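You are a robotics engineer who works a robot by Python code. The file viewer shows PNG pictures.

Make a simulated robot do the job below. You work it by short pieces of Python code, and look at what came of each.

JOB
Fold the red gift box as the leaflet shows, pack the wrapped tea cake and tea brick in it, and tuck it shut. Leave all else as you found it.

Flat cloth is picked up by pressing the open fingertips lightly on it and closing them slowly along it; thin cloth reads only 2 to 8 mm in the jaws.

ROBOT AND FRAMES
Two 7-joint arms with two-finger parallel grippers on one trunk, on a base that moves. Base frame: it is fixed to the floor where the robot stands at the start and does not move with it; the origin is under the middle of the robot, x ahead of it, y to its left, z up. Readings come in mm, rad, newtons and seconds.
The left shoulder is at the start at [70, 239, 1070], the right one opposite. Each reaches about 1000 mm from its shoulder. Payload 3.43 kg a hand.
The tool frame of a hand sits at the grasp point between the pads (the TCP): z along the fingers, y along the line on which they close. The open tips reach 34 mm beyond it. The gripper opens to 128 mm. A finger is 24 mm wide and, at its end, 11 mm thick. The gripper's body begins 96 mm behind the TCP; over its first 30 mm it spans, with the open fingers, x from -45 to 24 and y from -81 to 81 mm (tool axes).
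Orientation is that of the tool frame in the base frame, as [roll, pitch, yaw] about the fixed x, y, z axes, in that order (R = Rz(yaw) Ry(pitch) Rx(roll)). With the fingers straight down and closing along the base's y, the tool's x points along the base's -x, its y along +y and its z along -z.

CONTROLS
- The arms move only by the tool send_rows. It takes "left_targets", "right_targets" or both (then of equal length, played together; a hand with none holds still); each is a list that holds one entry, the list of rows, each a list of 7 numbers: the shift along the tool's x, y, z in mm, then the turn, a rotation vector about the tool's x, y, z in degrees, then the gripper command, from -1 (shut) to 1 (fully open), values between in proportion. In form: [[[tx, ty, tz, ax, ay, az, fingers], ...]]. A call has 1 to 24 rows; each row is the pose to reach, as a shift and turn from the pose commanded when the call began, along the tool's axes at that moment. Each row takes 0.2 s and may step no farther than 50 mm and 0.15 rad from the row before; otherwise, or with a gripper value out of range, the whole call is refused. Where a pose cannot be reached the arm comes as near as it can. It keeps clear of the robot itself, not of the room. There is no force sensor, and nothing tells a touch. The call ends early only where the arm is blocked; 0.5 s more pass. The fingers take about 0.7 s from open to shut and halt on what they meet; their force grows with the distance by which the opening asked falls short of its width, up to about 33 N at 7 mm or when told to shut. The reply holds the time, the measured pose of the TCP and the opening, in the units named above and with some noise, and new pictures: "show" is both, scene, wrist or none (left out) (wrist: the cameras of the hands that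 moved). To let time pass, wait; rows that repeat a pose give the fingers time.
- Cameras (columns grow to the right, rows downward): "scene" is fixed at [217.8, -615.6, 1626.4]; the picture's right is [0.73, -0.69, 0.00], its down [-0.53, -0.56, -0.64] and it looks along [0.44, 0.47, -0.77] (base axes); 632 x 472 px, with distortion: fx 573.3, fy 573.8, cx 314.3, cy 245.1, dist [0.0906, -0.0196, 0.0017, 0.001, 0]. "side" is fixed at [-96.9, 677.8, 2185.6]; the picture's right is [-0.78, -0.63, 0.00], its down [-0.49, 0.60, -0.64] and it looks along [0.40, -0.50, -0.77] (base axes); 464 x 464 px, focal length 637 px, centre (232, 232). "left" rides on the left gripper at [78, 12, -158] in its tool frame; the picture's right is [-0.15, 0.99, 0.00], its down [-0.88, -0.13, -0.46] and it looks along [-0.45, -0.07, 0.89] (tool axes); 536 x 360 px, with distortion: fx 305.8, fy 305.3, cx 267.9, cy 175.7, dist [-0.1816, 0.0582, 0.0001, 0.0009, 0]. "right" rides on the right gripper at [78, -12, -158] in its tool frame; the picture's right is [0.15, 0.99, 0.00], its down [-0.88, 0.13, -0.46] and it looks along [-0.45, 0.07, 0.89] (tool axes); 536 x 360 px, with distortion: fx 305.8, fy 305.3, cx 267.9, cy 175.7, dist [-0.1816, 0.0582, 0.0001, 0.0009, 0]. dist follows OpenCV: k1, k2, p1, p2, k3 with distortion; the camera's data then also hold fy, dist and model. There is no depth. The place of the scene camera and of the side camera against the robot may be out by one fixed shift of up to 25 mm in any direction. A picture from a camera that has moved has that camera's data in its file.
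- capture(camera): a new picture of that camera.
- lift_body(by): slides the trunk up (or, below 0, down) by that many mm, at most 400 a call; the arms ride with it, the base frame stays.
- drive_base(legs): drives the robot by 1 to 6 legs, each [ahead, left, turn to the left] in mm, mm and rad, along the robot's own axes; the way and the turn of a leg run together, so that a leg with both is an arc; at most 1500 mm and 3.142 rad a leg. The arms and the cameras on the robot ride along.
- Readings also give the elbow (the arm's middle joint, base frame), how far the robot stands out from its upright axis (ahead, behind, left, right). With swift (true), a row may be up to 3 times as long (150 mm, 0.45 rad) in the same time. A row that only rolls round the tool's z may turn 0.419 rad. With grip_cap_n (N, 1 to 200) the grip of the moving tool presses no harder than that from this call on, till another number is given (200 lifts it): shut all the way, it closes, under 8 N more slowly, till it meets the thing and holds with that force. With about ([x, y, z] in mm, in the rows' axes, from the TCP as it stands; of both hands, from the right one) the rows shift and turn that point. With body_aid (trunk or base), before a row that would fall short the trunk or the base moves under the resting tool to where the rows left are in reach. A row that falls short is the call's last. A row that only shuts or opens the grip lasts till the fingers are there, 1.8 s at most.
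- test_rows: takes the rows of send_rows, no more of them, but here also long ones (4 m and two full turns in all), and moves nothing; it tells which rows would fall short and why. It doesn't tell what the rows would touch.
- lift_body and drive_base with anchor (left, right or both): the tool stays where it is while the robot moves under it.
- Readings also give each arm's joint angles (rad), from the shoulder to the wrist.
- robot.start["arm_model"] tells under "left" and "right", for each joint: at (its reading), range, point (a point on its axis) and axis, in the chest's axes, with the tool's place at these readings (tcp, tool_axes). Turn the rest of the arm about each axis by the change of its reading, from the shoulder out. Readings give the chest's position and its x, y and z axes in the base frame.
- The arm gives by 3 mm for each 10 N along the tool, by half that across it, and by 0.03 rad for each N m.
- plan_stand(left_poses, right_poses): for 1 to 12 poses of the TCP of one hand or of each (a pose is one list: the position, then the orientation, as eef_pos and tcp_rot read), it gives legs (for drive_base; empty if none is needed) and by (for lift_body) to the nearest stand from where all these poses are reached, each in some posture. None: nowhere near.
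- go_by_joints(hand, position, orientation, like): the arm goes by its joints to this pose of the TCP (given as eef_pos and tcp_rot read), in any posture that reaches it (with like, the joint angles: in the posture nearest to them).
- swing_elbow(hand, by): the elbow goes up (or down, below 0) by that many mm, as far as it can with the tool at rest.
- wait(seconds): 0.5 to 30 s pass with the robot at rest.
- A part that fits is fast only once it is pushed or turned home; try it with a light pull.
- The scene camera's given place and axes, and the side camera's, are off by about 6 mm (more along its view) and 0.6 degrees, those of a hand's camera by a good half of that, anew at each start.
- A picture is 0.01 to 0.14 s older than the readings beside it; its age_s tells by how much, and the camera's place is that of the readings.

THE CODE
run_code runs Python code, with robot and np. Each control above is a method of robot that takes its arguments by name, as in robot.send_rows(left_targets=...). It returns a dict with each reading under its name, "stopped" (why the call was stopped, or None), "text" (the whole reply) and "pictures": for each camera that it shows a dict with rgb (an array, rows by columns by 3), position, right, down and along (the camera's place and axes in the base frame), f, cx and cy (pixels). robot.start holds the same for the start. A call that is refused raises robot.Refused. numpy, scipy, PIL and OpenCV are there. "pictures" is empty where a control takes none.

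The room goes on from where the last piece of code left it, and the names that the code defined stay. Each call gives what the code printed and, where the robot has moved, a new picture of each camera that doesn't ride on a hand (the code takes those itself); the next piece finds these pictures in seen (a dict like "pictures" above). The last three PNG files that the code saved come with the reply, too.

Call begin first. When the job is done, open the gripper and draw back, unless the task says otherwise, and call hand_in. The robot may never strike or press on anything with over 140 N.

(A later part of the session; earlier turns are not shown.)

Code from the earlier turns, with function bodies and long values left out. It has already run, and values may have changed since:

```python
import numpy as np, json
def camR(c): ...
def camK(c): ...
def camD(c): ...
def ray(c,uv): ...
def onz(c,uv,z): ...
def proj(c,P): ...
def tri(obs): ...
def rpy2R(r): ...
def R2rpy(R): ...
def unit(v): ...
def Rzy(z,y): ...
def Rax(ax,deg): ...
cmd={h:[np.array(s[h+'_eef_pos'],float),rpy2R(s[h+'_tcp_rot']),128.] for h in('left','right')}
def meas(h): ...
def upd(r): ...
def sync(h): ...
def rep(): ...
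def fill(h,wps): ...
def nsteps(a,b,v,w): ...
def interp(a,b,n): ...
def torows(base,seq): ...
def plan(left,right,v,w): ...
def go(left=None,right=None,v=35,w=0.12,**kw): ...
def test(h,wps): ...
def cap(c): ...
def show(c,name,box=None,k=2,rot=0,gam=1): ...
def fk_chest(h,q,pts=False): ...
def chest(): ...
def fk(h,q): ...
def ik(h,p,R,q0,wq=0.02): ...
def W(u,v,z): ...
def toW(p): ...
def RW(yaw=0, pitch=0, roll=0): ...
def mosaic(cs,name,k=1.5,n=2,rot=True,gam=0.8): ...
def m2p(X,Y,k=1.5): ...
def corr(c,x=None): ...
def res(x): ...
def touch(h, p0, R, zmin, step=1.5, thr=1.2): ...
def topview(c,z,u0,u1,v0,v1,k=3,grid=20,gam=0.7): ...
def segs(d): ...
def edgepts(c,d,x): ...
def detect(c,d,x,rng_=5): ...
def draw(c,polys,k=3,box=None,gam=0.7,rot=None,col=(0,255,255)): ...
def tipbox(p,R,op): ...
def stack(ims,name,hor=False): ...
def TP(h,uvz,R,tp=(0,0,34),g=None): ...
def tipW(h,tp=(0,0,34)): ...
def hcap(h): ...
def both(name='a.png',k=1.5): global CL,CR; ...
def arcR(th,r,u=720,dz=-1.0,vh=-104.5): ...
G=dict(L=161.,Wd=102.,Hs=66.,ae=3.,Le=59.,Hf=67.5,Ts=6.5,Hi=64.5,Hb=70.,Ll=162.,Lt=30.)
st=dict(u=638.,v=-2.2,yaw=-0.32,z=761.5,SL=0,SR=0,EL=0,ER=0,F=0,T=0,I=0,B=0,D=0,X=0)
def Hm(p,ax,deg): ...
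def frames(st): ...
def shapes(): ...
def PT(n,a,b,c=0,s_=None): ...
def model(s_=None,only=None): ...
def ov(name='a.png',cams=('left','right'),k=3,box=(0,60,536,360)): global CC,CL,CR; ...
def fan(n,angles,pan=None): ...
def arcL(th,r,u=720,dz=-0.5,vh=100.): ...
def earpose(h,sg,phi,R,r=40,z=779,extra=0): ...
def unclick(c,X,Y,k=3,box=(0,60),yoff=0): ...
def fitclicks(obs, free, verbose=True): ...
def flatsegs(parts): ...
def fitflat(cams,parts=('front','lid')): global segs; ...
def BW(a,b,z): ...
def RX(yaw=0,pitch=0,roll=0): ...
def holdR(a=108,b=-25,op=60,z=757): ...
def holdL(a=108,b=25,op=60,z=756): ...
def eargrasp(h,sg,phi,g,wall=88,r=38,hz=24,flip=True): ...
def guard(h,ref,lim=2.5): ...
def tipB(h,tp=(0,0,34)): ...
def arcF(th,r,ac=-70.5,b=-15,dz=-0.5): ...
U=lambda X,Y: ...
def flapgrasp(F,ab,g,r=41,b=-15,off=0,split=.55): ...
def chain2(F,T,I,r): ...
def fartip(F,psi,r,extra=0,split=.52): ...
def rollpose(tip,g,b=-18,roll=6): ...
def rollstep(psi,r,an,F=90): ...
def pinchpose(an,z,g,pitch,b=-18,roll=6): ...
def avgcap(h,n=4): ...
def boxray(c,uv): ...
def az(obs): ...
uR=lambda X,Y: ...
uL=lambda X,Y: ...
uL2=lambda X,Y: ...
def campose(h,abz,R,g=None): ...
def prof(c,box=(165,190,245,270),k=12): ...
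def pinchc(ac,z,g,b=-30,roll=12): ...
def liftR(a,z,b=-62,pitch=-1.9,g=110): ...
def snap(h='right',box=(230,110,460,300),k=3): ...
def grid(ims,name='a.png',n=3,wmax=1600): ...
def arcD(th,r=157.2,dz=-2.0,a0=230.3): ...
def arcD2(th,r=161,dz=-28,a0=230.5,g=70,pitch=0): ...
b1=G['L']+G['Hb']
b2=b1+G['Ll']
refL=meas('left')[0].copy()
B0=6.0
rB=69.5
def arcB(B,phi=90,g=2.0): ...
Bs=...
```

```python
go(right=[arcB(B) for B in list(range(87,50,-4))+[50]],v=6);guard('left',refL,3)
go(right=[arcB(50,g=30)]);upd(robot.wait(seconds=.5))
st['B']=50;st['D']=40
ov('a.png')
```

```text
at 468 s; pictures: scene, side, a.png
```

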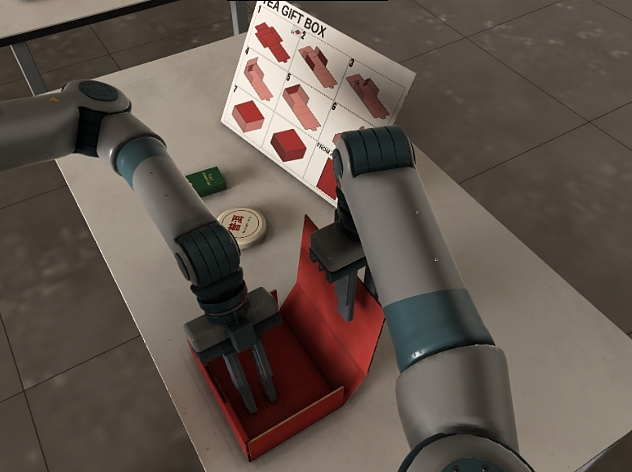

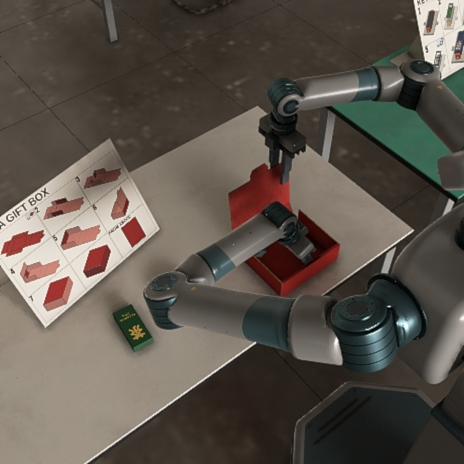

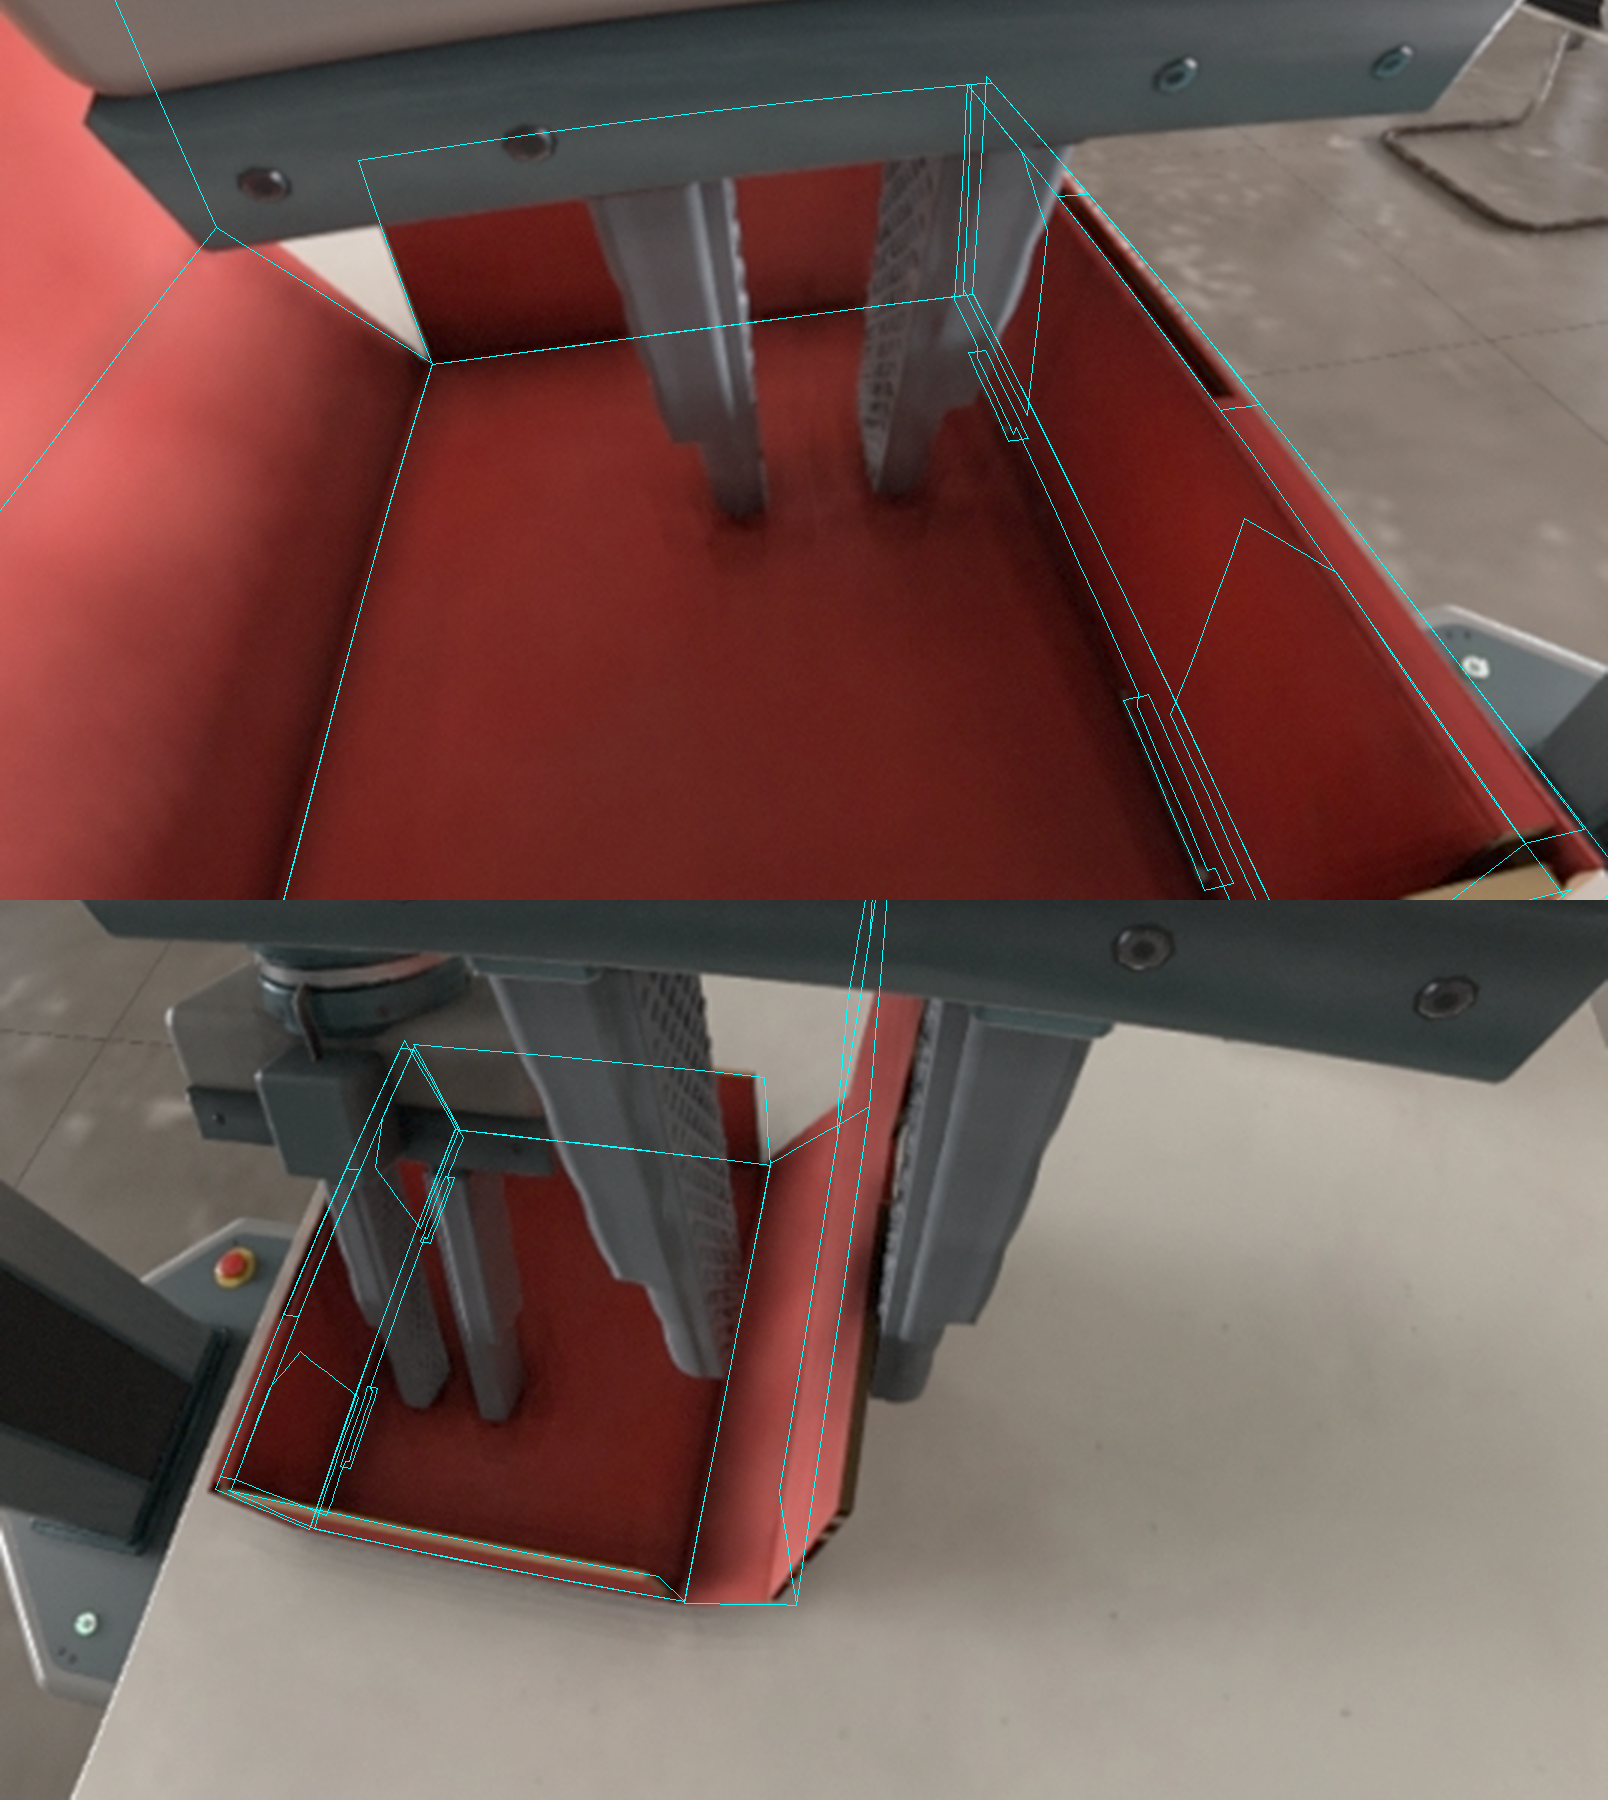

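```python
go(right=[TP('right',BW(215,-62,938),RX(90),g=70),TP('right',BW(235,-62,932),RX(90),g=110)],v=5);upd(robot.wait(seconds=.7))
st['B']=55;st['D']=15
ov('a.png')
```

```text
at 470 s; pictures: scene, side, a.png
```

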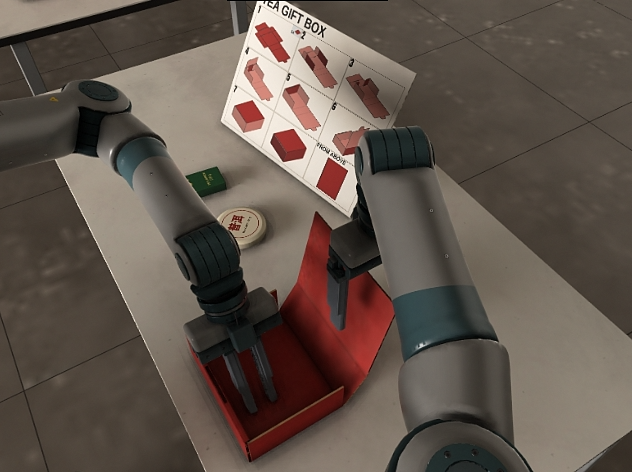

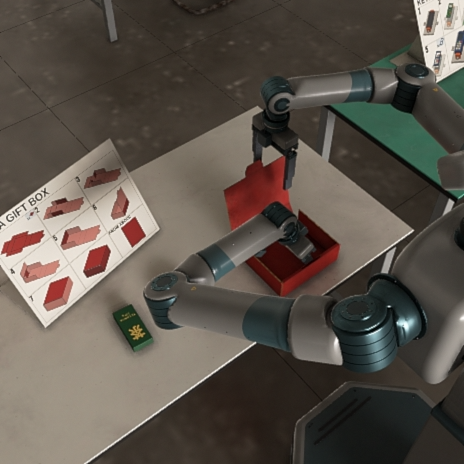

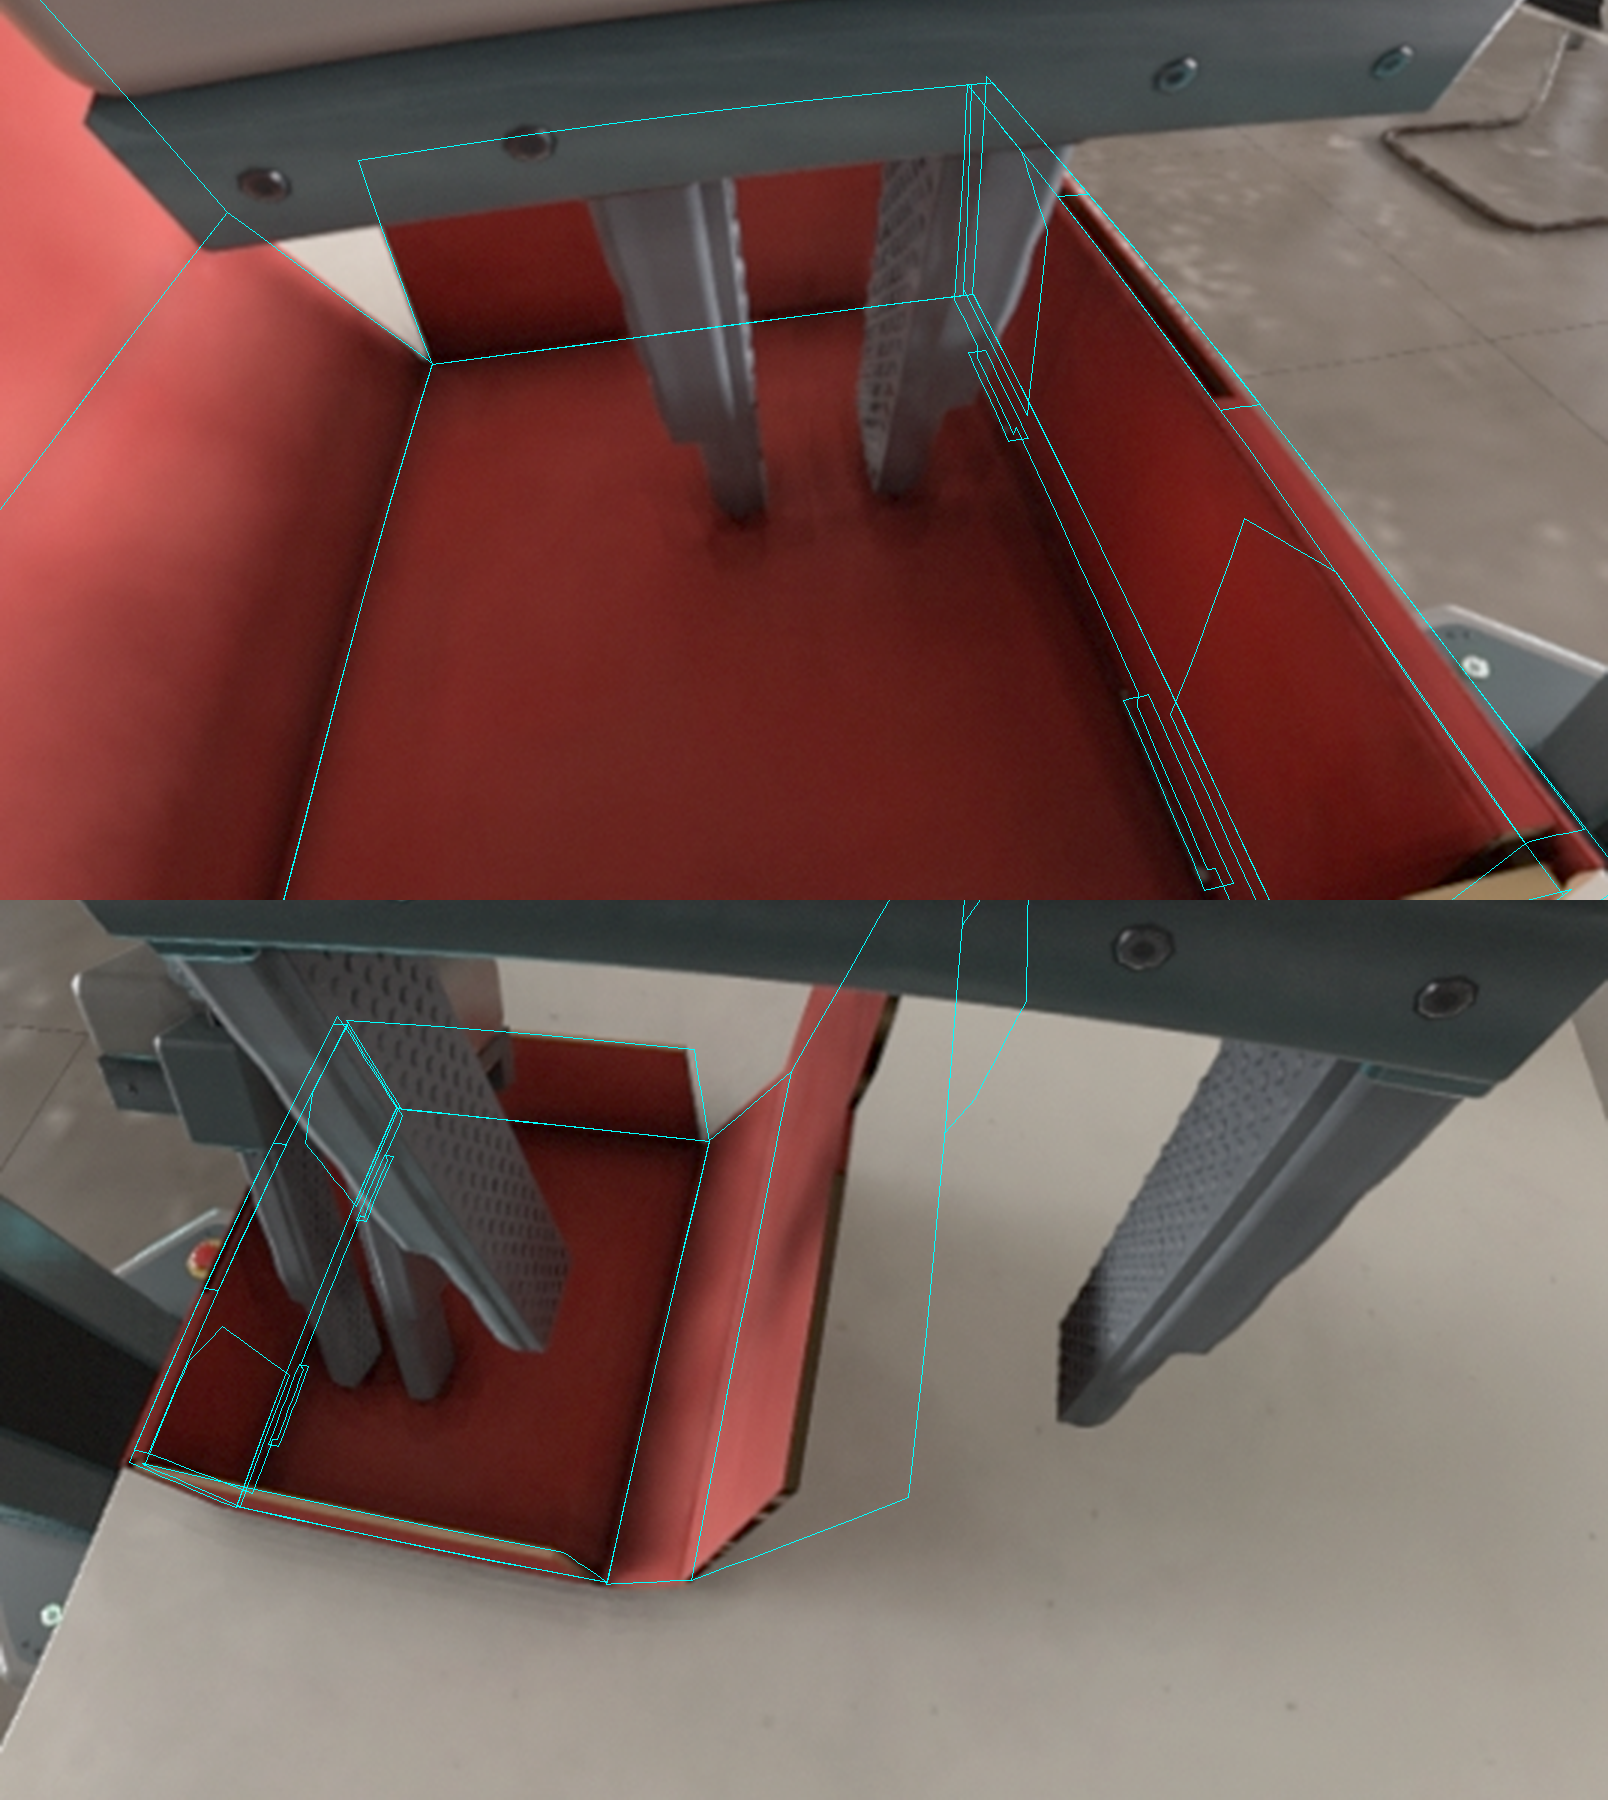

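```python
fitclicks([(CC['right'],unclick(CC['right'],692,1580,yoff=900),'B',b1,-103.5,0),(CC['right'],unclick(CC['right'],790,1490,yoff=900),'D',b2,-103.5,0)],['B','D'])
go(right=[TP('right',BW(235,-62,1030),RX(90),g=110),TP('right',BW(150,-230,1000),RX(90,0,25),g=110)],v=25)
go(left=[holdL(55,-25,24,775)],v=6)
go(left=[holdL(55,20,24,880),TP('left',(480,200,900),RW(-45),g=128),TP('left',(520,360,880),RW(0),g=128)],v=25)
cA=avgcap('left',2)
stack([draw(cA,[],k=2.0 and 2),topview(cA,785,470,720,200,560,k=3)],'a.png')
```

```text
{'B': 53.6, 'D': 23.8} res [-0.7 -0.9 -0.8  3.9]
at 480 s; pictures: scene, side, a.png
```

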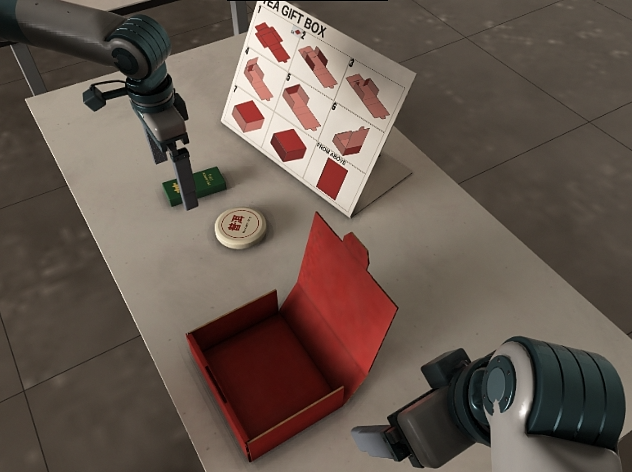

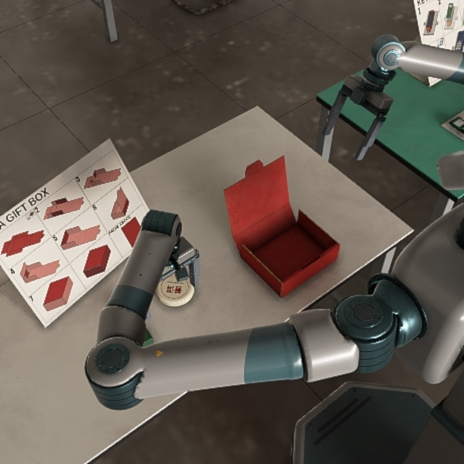

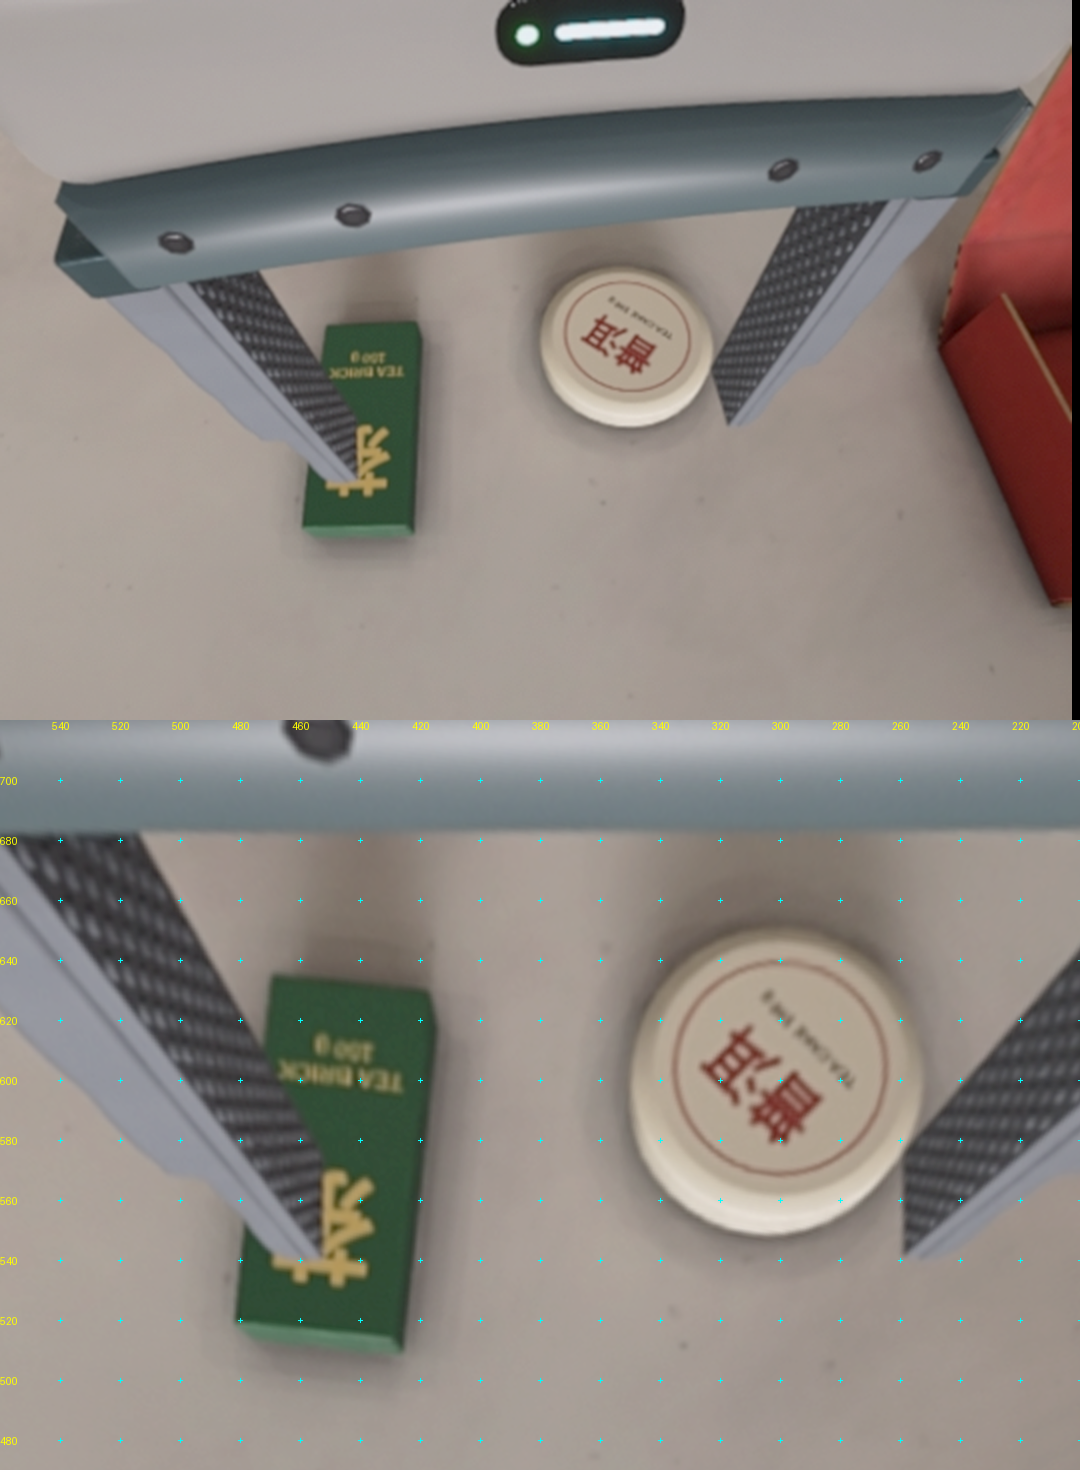

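```python
go(left=[TP('left',(575,448,835),RW(-5.5),g=100)],v=25)
cB=avgcap('left',2)
stack([draw(cB,[],k=3,box=(0,60,536,360)),topview(cB,785,470,720,200,560,k=3)],'a.png')
```

```text
at 483 s; pictures: scene, side, a.png
```

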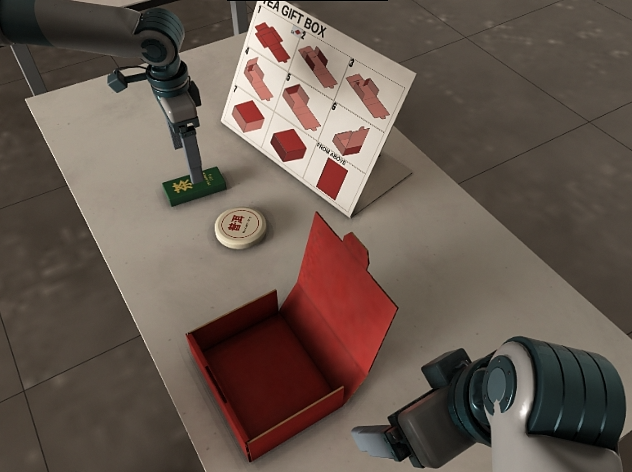

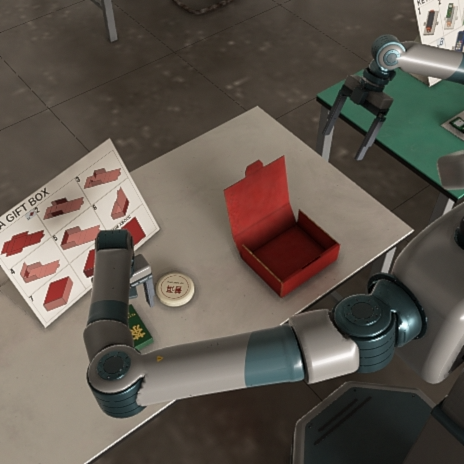

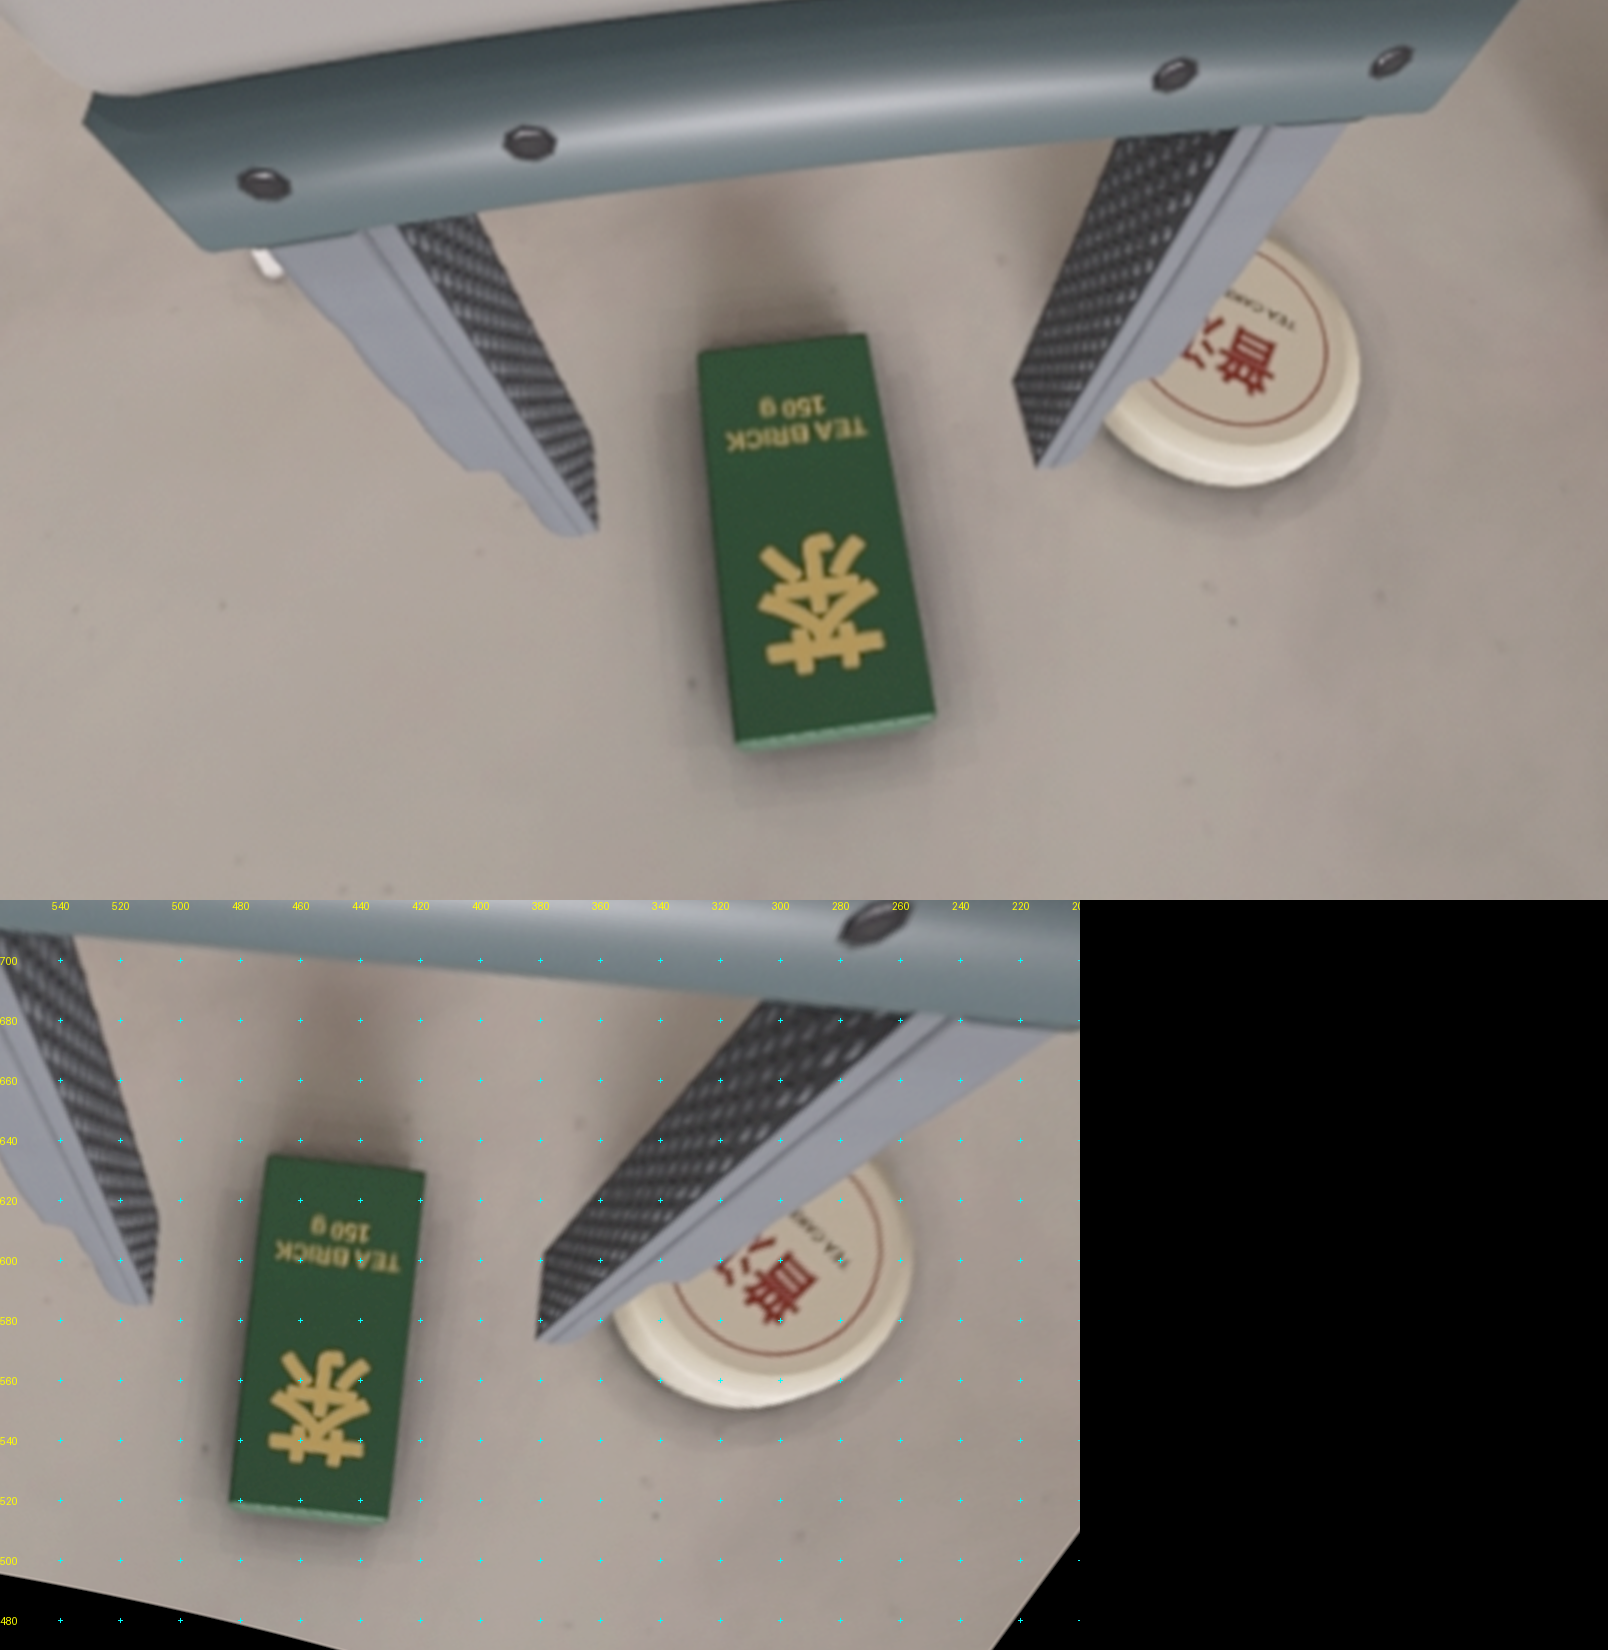

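```python
go(left=[TP('left',(590,370,850),RW(-45),g=124),TP('left',(603,301,820),RW(-90),g=124)],v=25)
cA=avgcap('left',2)
stack([draw(cA,[],k=3,box=(0,60,536,360)),topview(cA,782,510,700,200,420,k=4)],'a.png')
print(tipW('left'))
```

```text
[602.08 300.9  820.2 ]
at 486 s; pictures: scene, side, a.png
```

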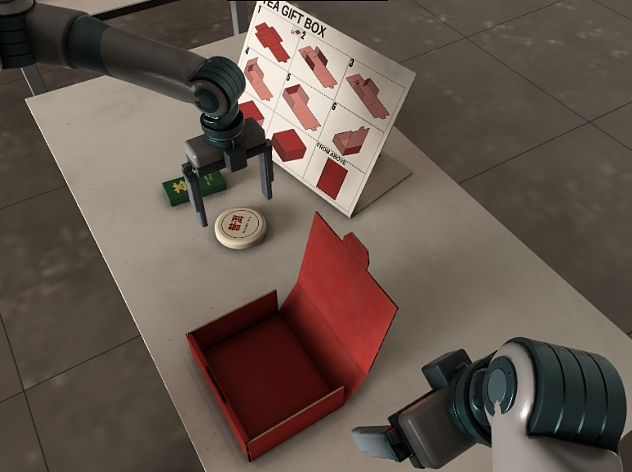

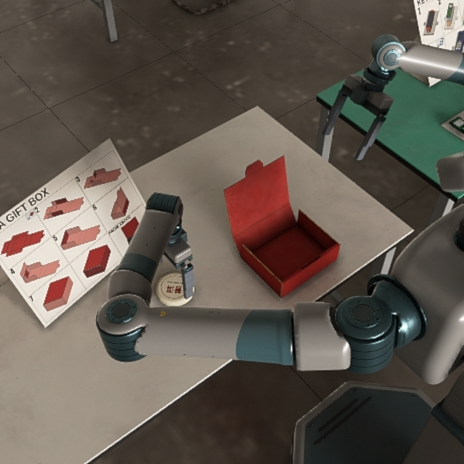

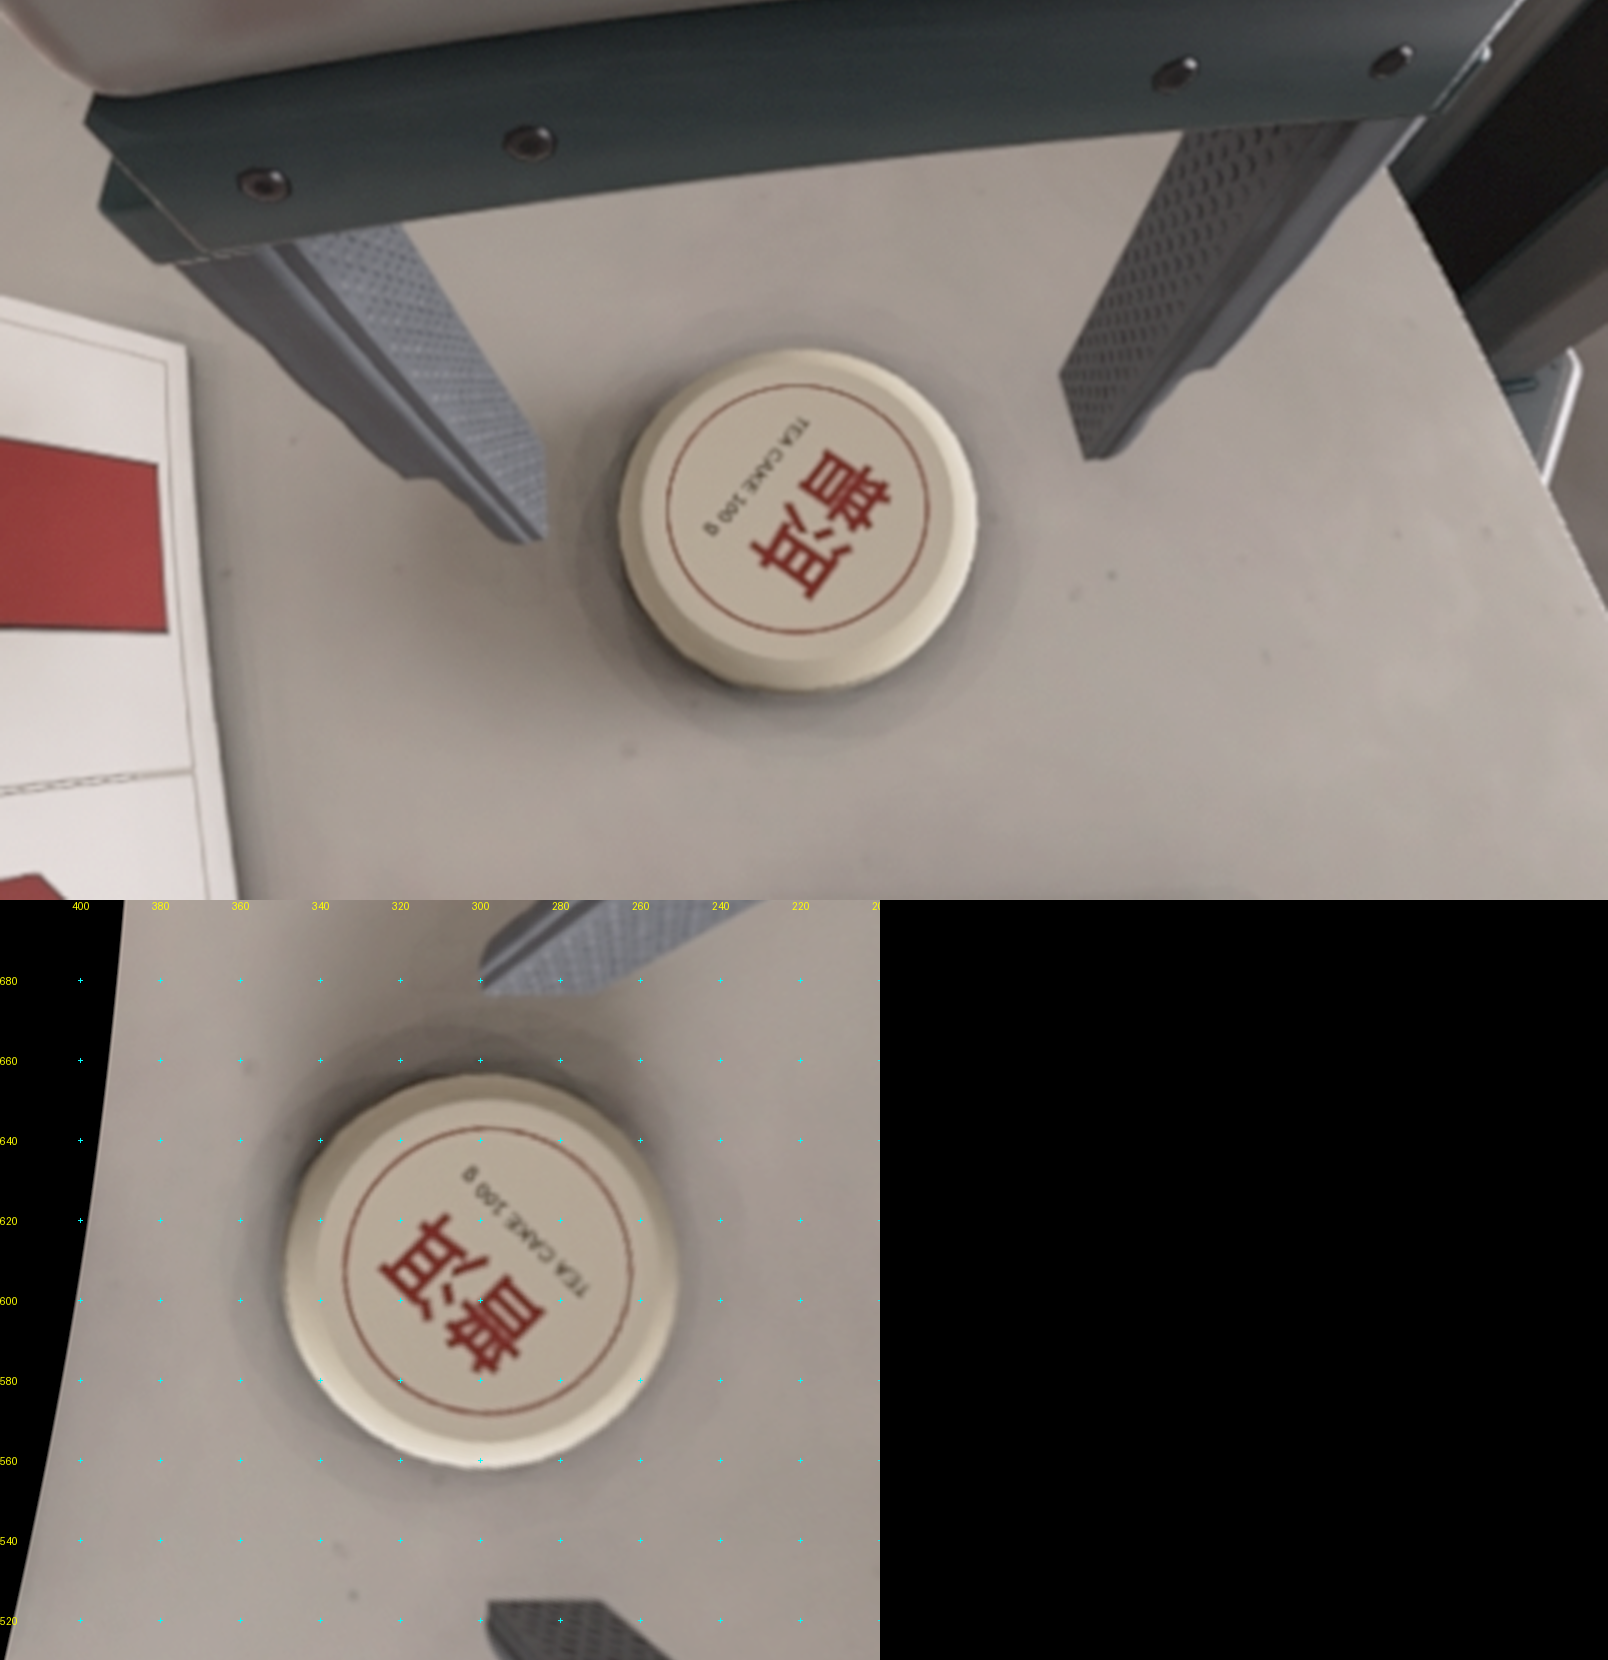

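```python
go(left=[TP('left',(606.5,298.5,795),RW(-90)),TP('left',(606.5,298.5,763.5),RW(-90))],v=12)
go(left=[TP('left',(606.5,298.5,763.5),RW(-90),g=108)])
go(left=[TP('left',(606.5,298.5,763.5),RW(-90),g=85)],grip_cap_n=12);upd(robot.wait(seconds=.8))
print(tipW('left'),meas('left')[2])
c0=hcap('left')
go(left=[TP('left',(606.5,298.5,790),RW(-90))],v=8)
print(tipW('left'),meas('left')[2])
stack([draw(c,[],k=3,box=(0,60,536,360)) for c in (c0,hcap('left'))],'a.png')
```

```text
[606.39 298.63 763.6 ] 98.4
[606.39 296.69 790.6 ] 98.4
at 492 s; pictures: scene, side, a.png
```

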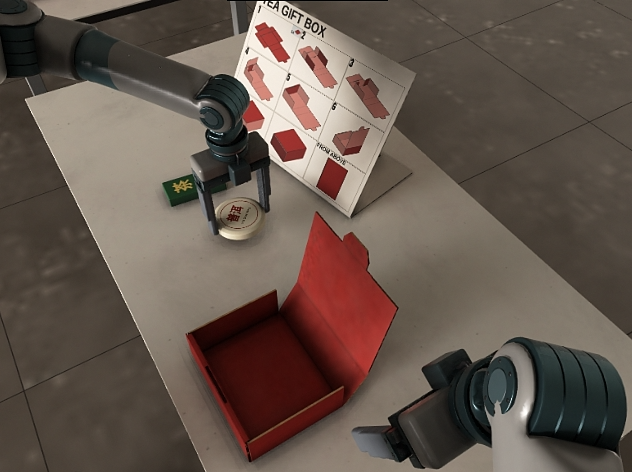

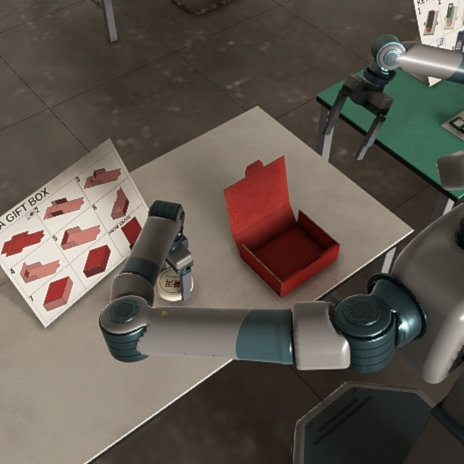

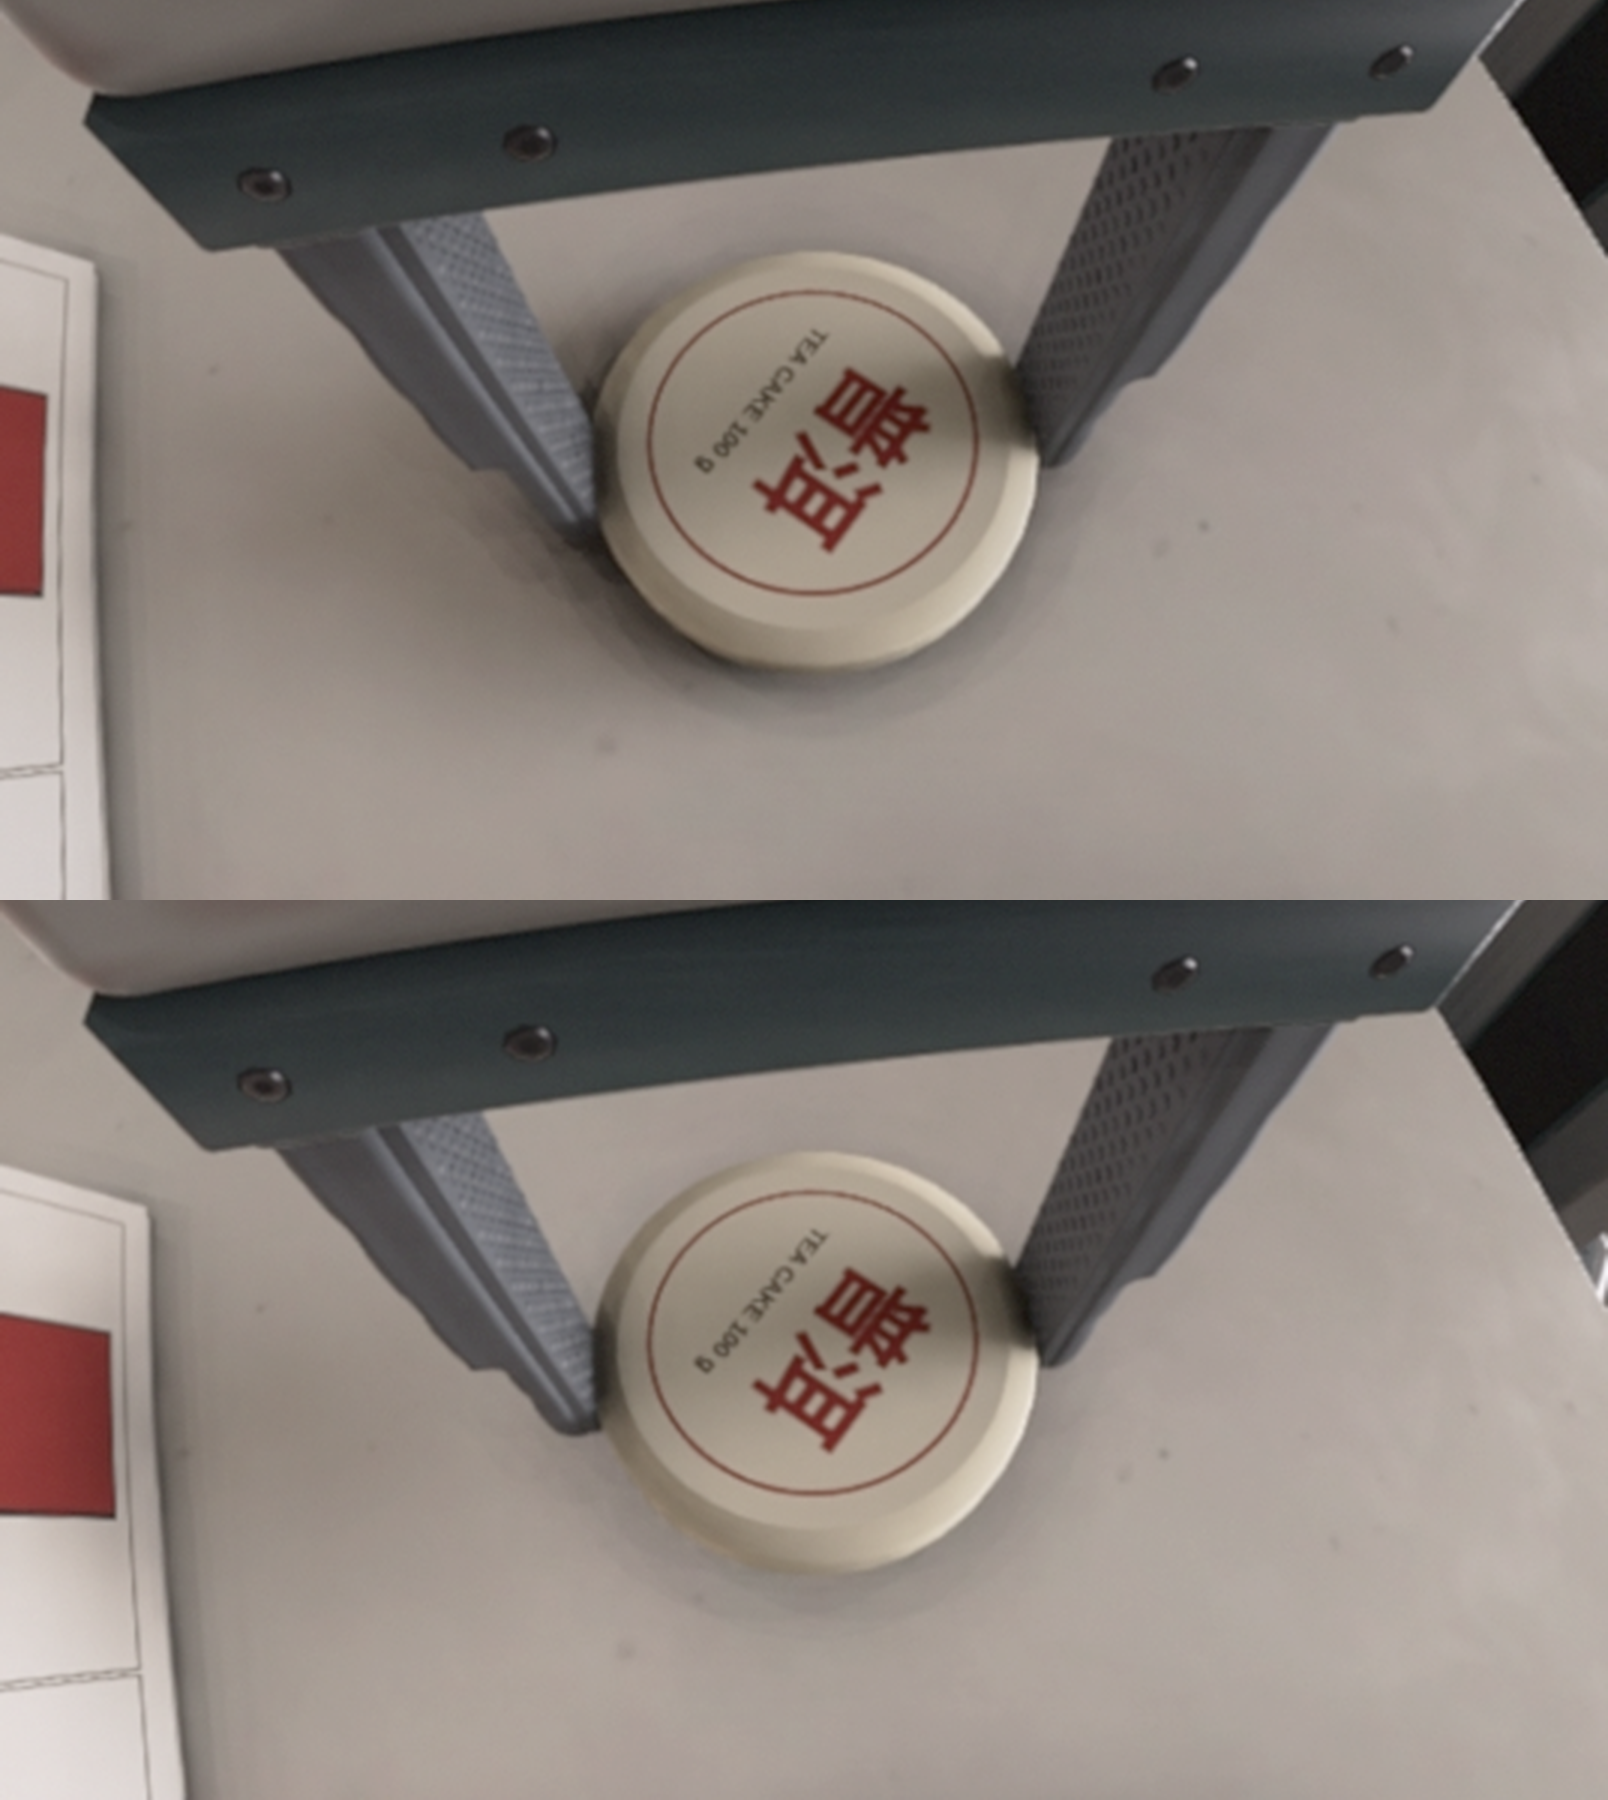

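```python
go(left=[TP('left',(590,290,860),RW(-90)),TP('left',BW(91,220,860),RX(-90)),TP('left',BW(91,44,860),RX(-90)),TP('left',BW(91,44,840),RX(-90))],v=20)
print(tipB('left'),meas('left')[2])
ov('a.png')
```

```text
[ 91.37  44.74 839.5 ] 98.4
at 497 s; pictures: scene, side, a.png
```

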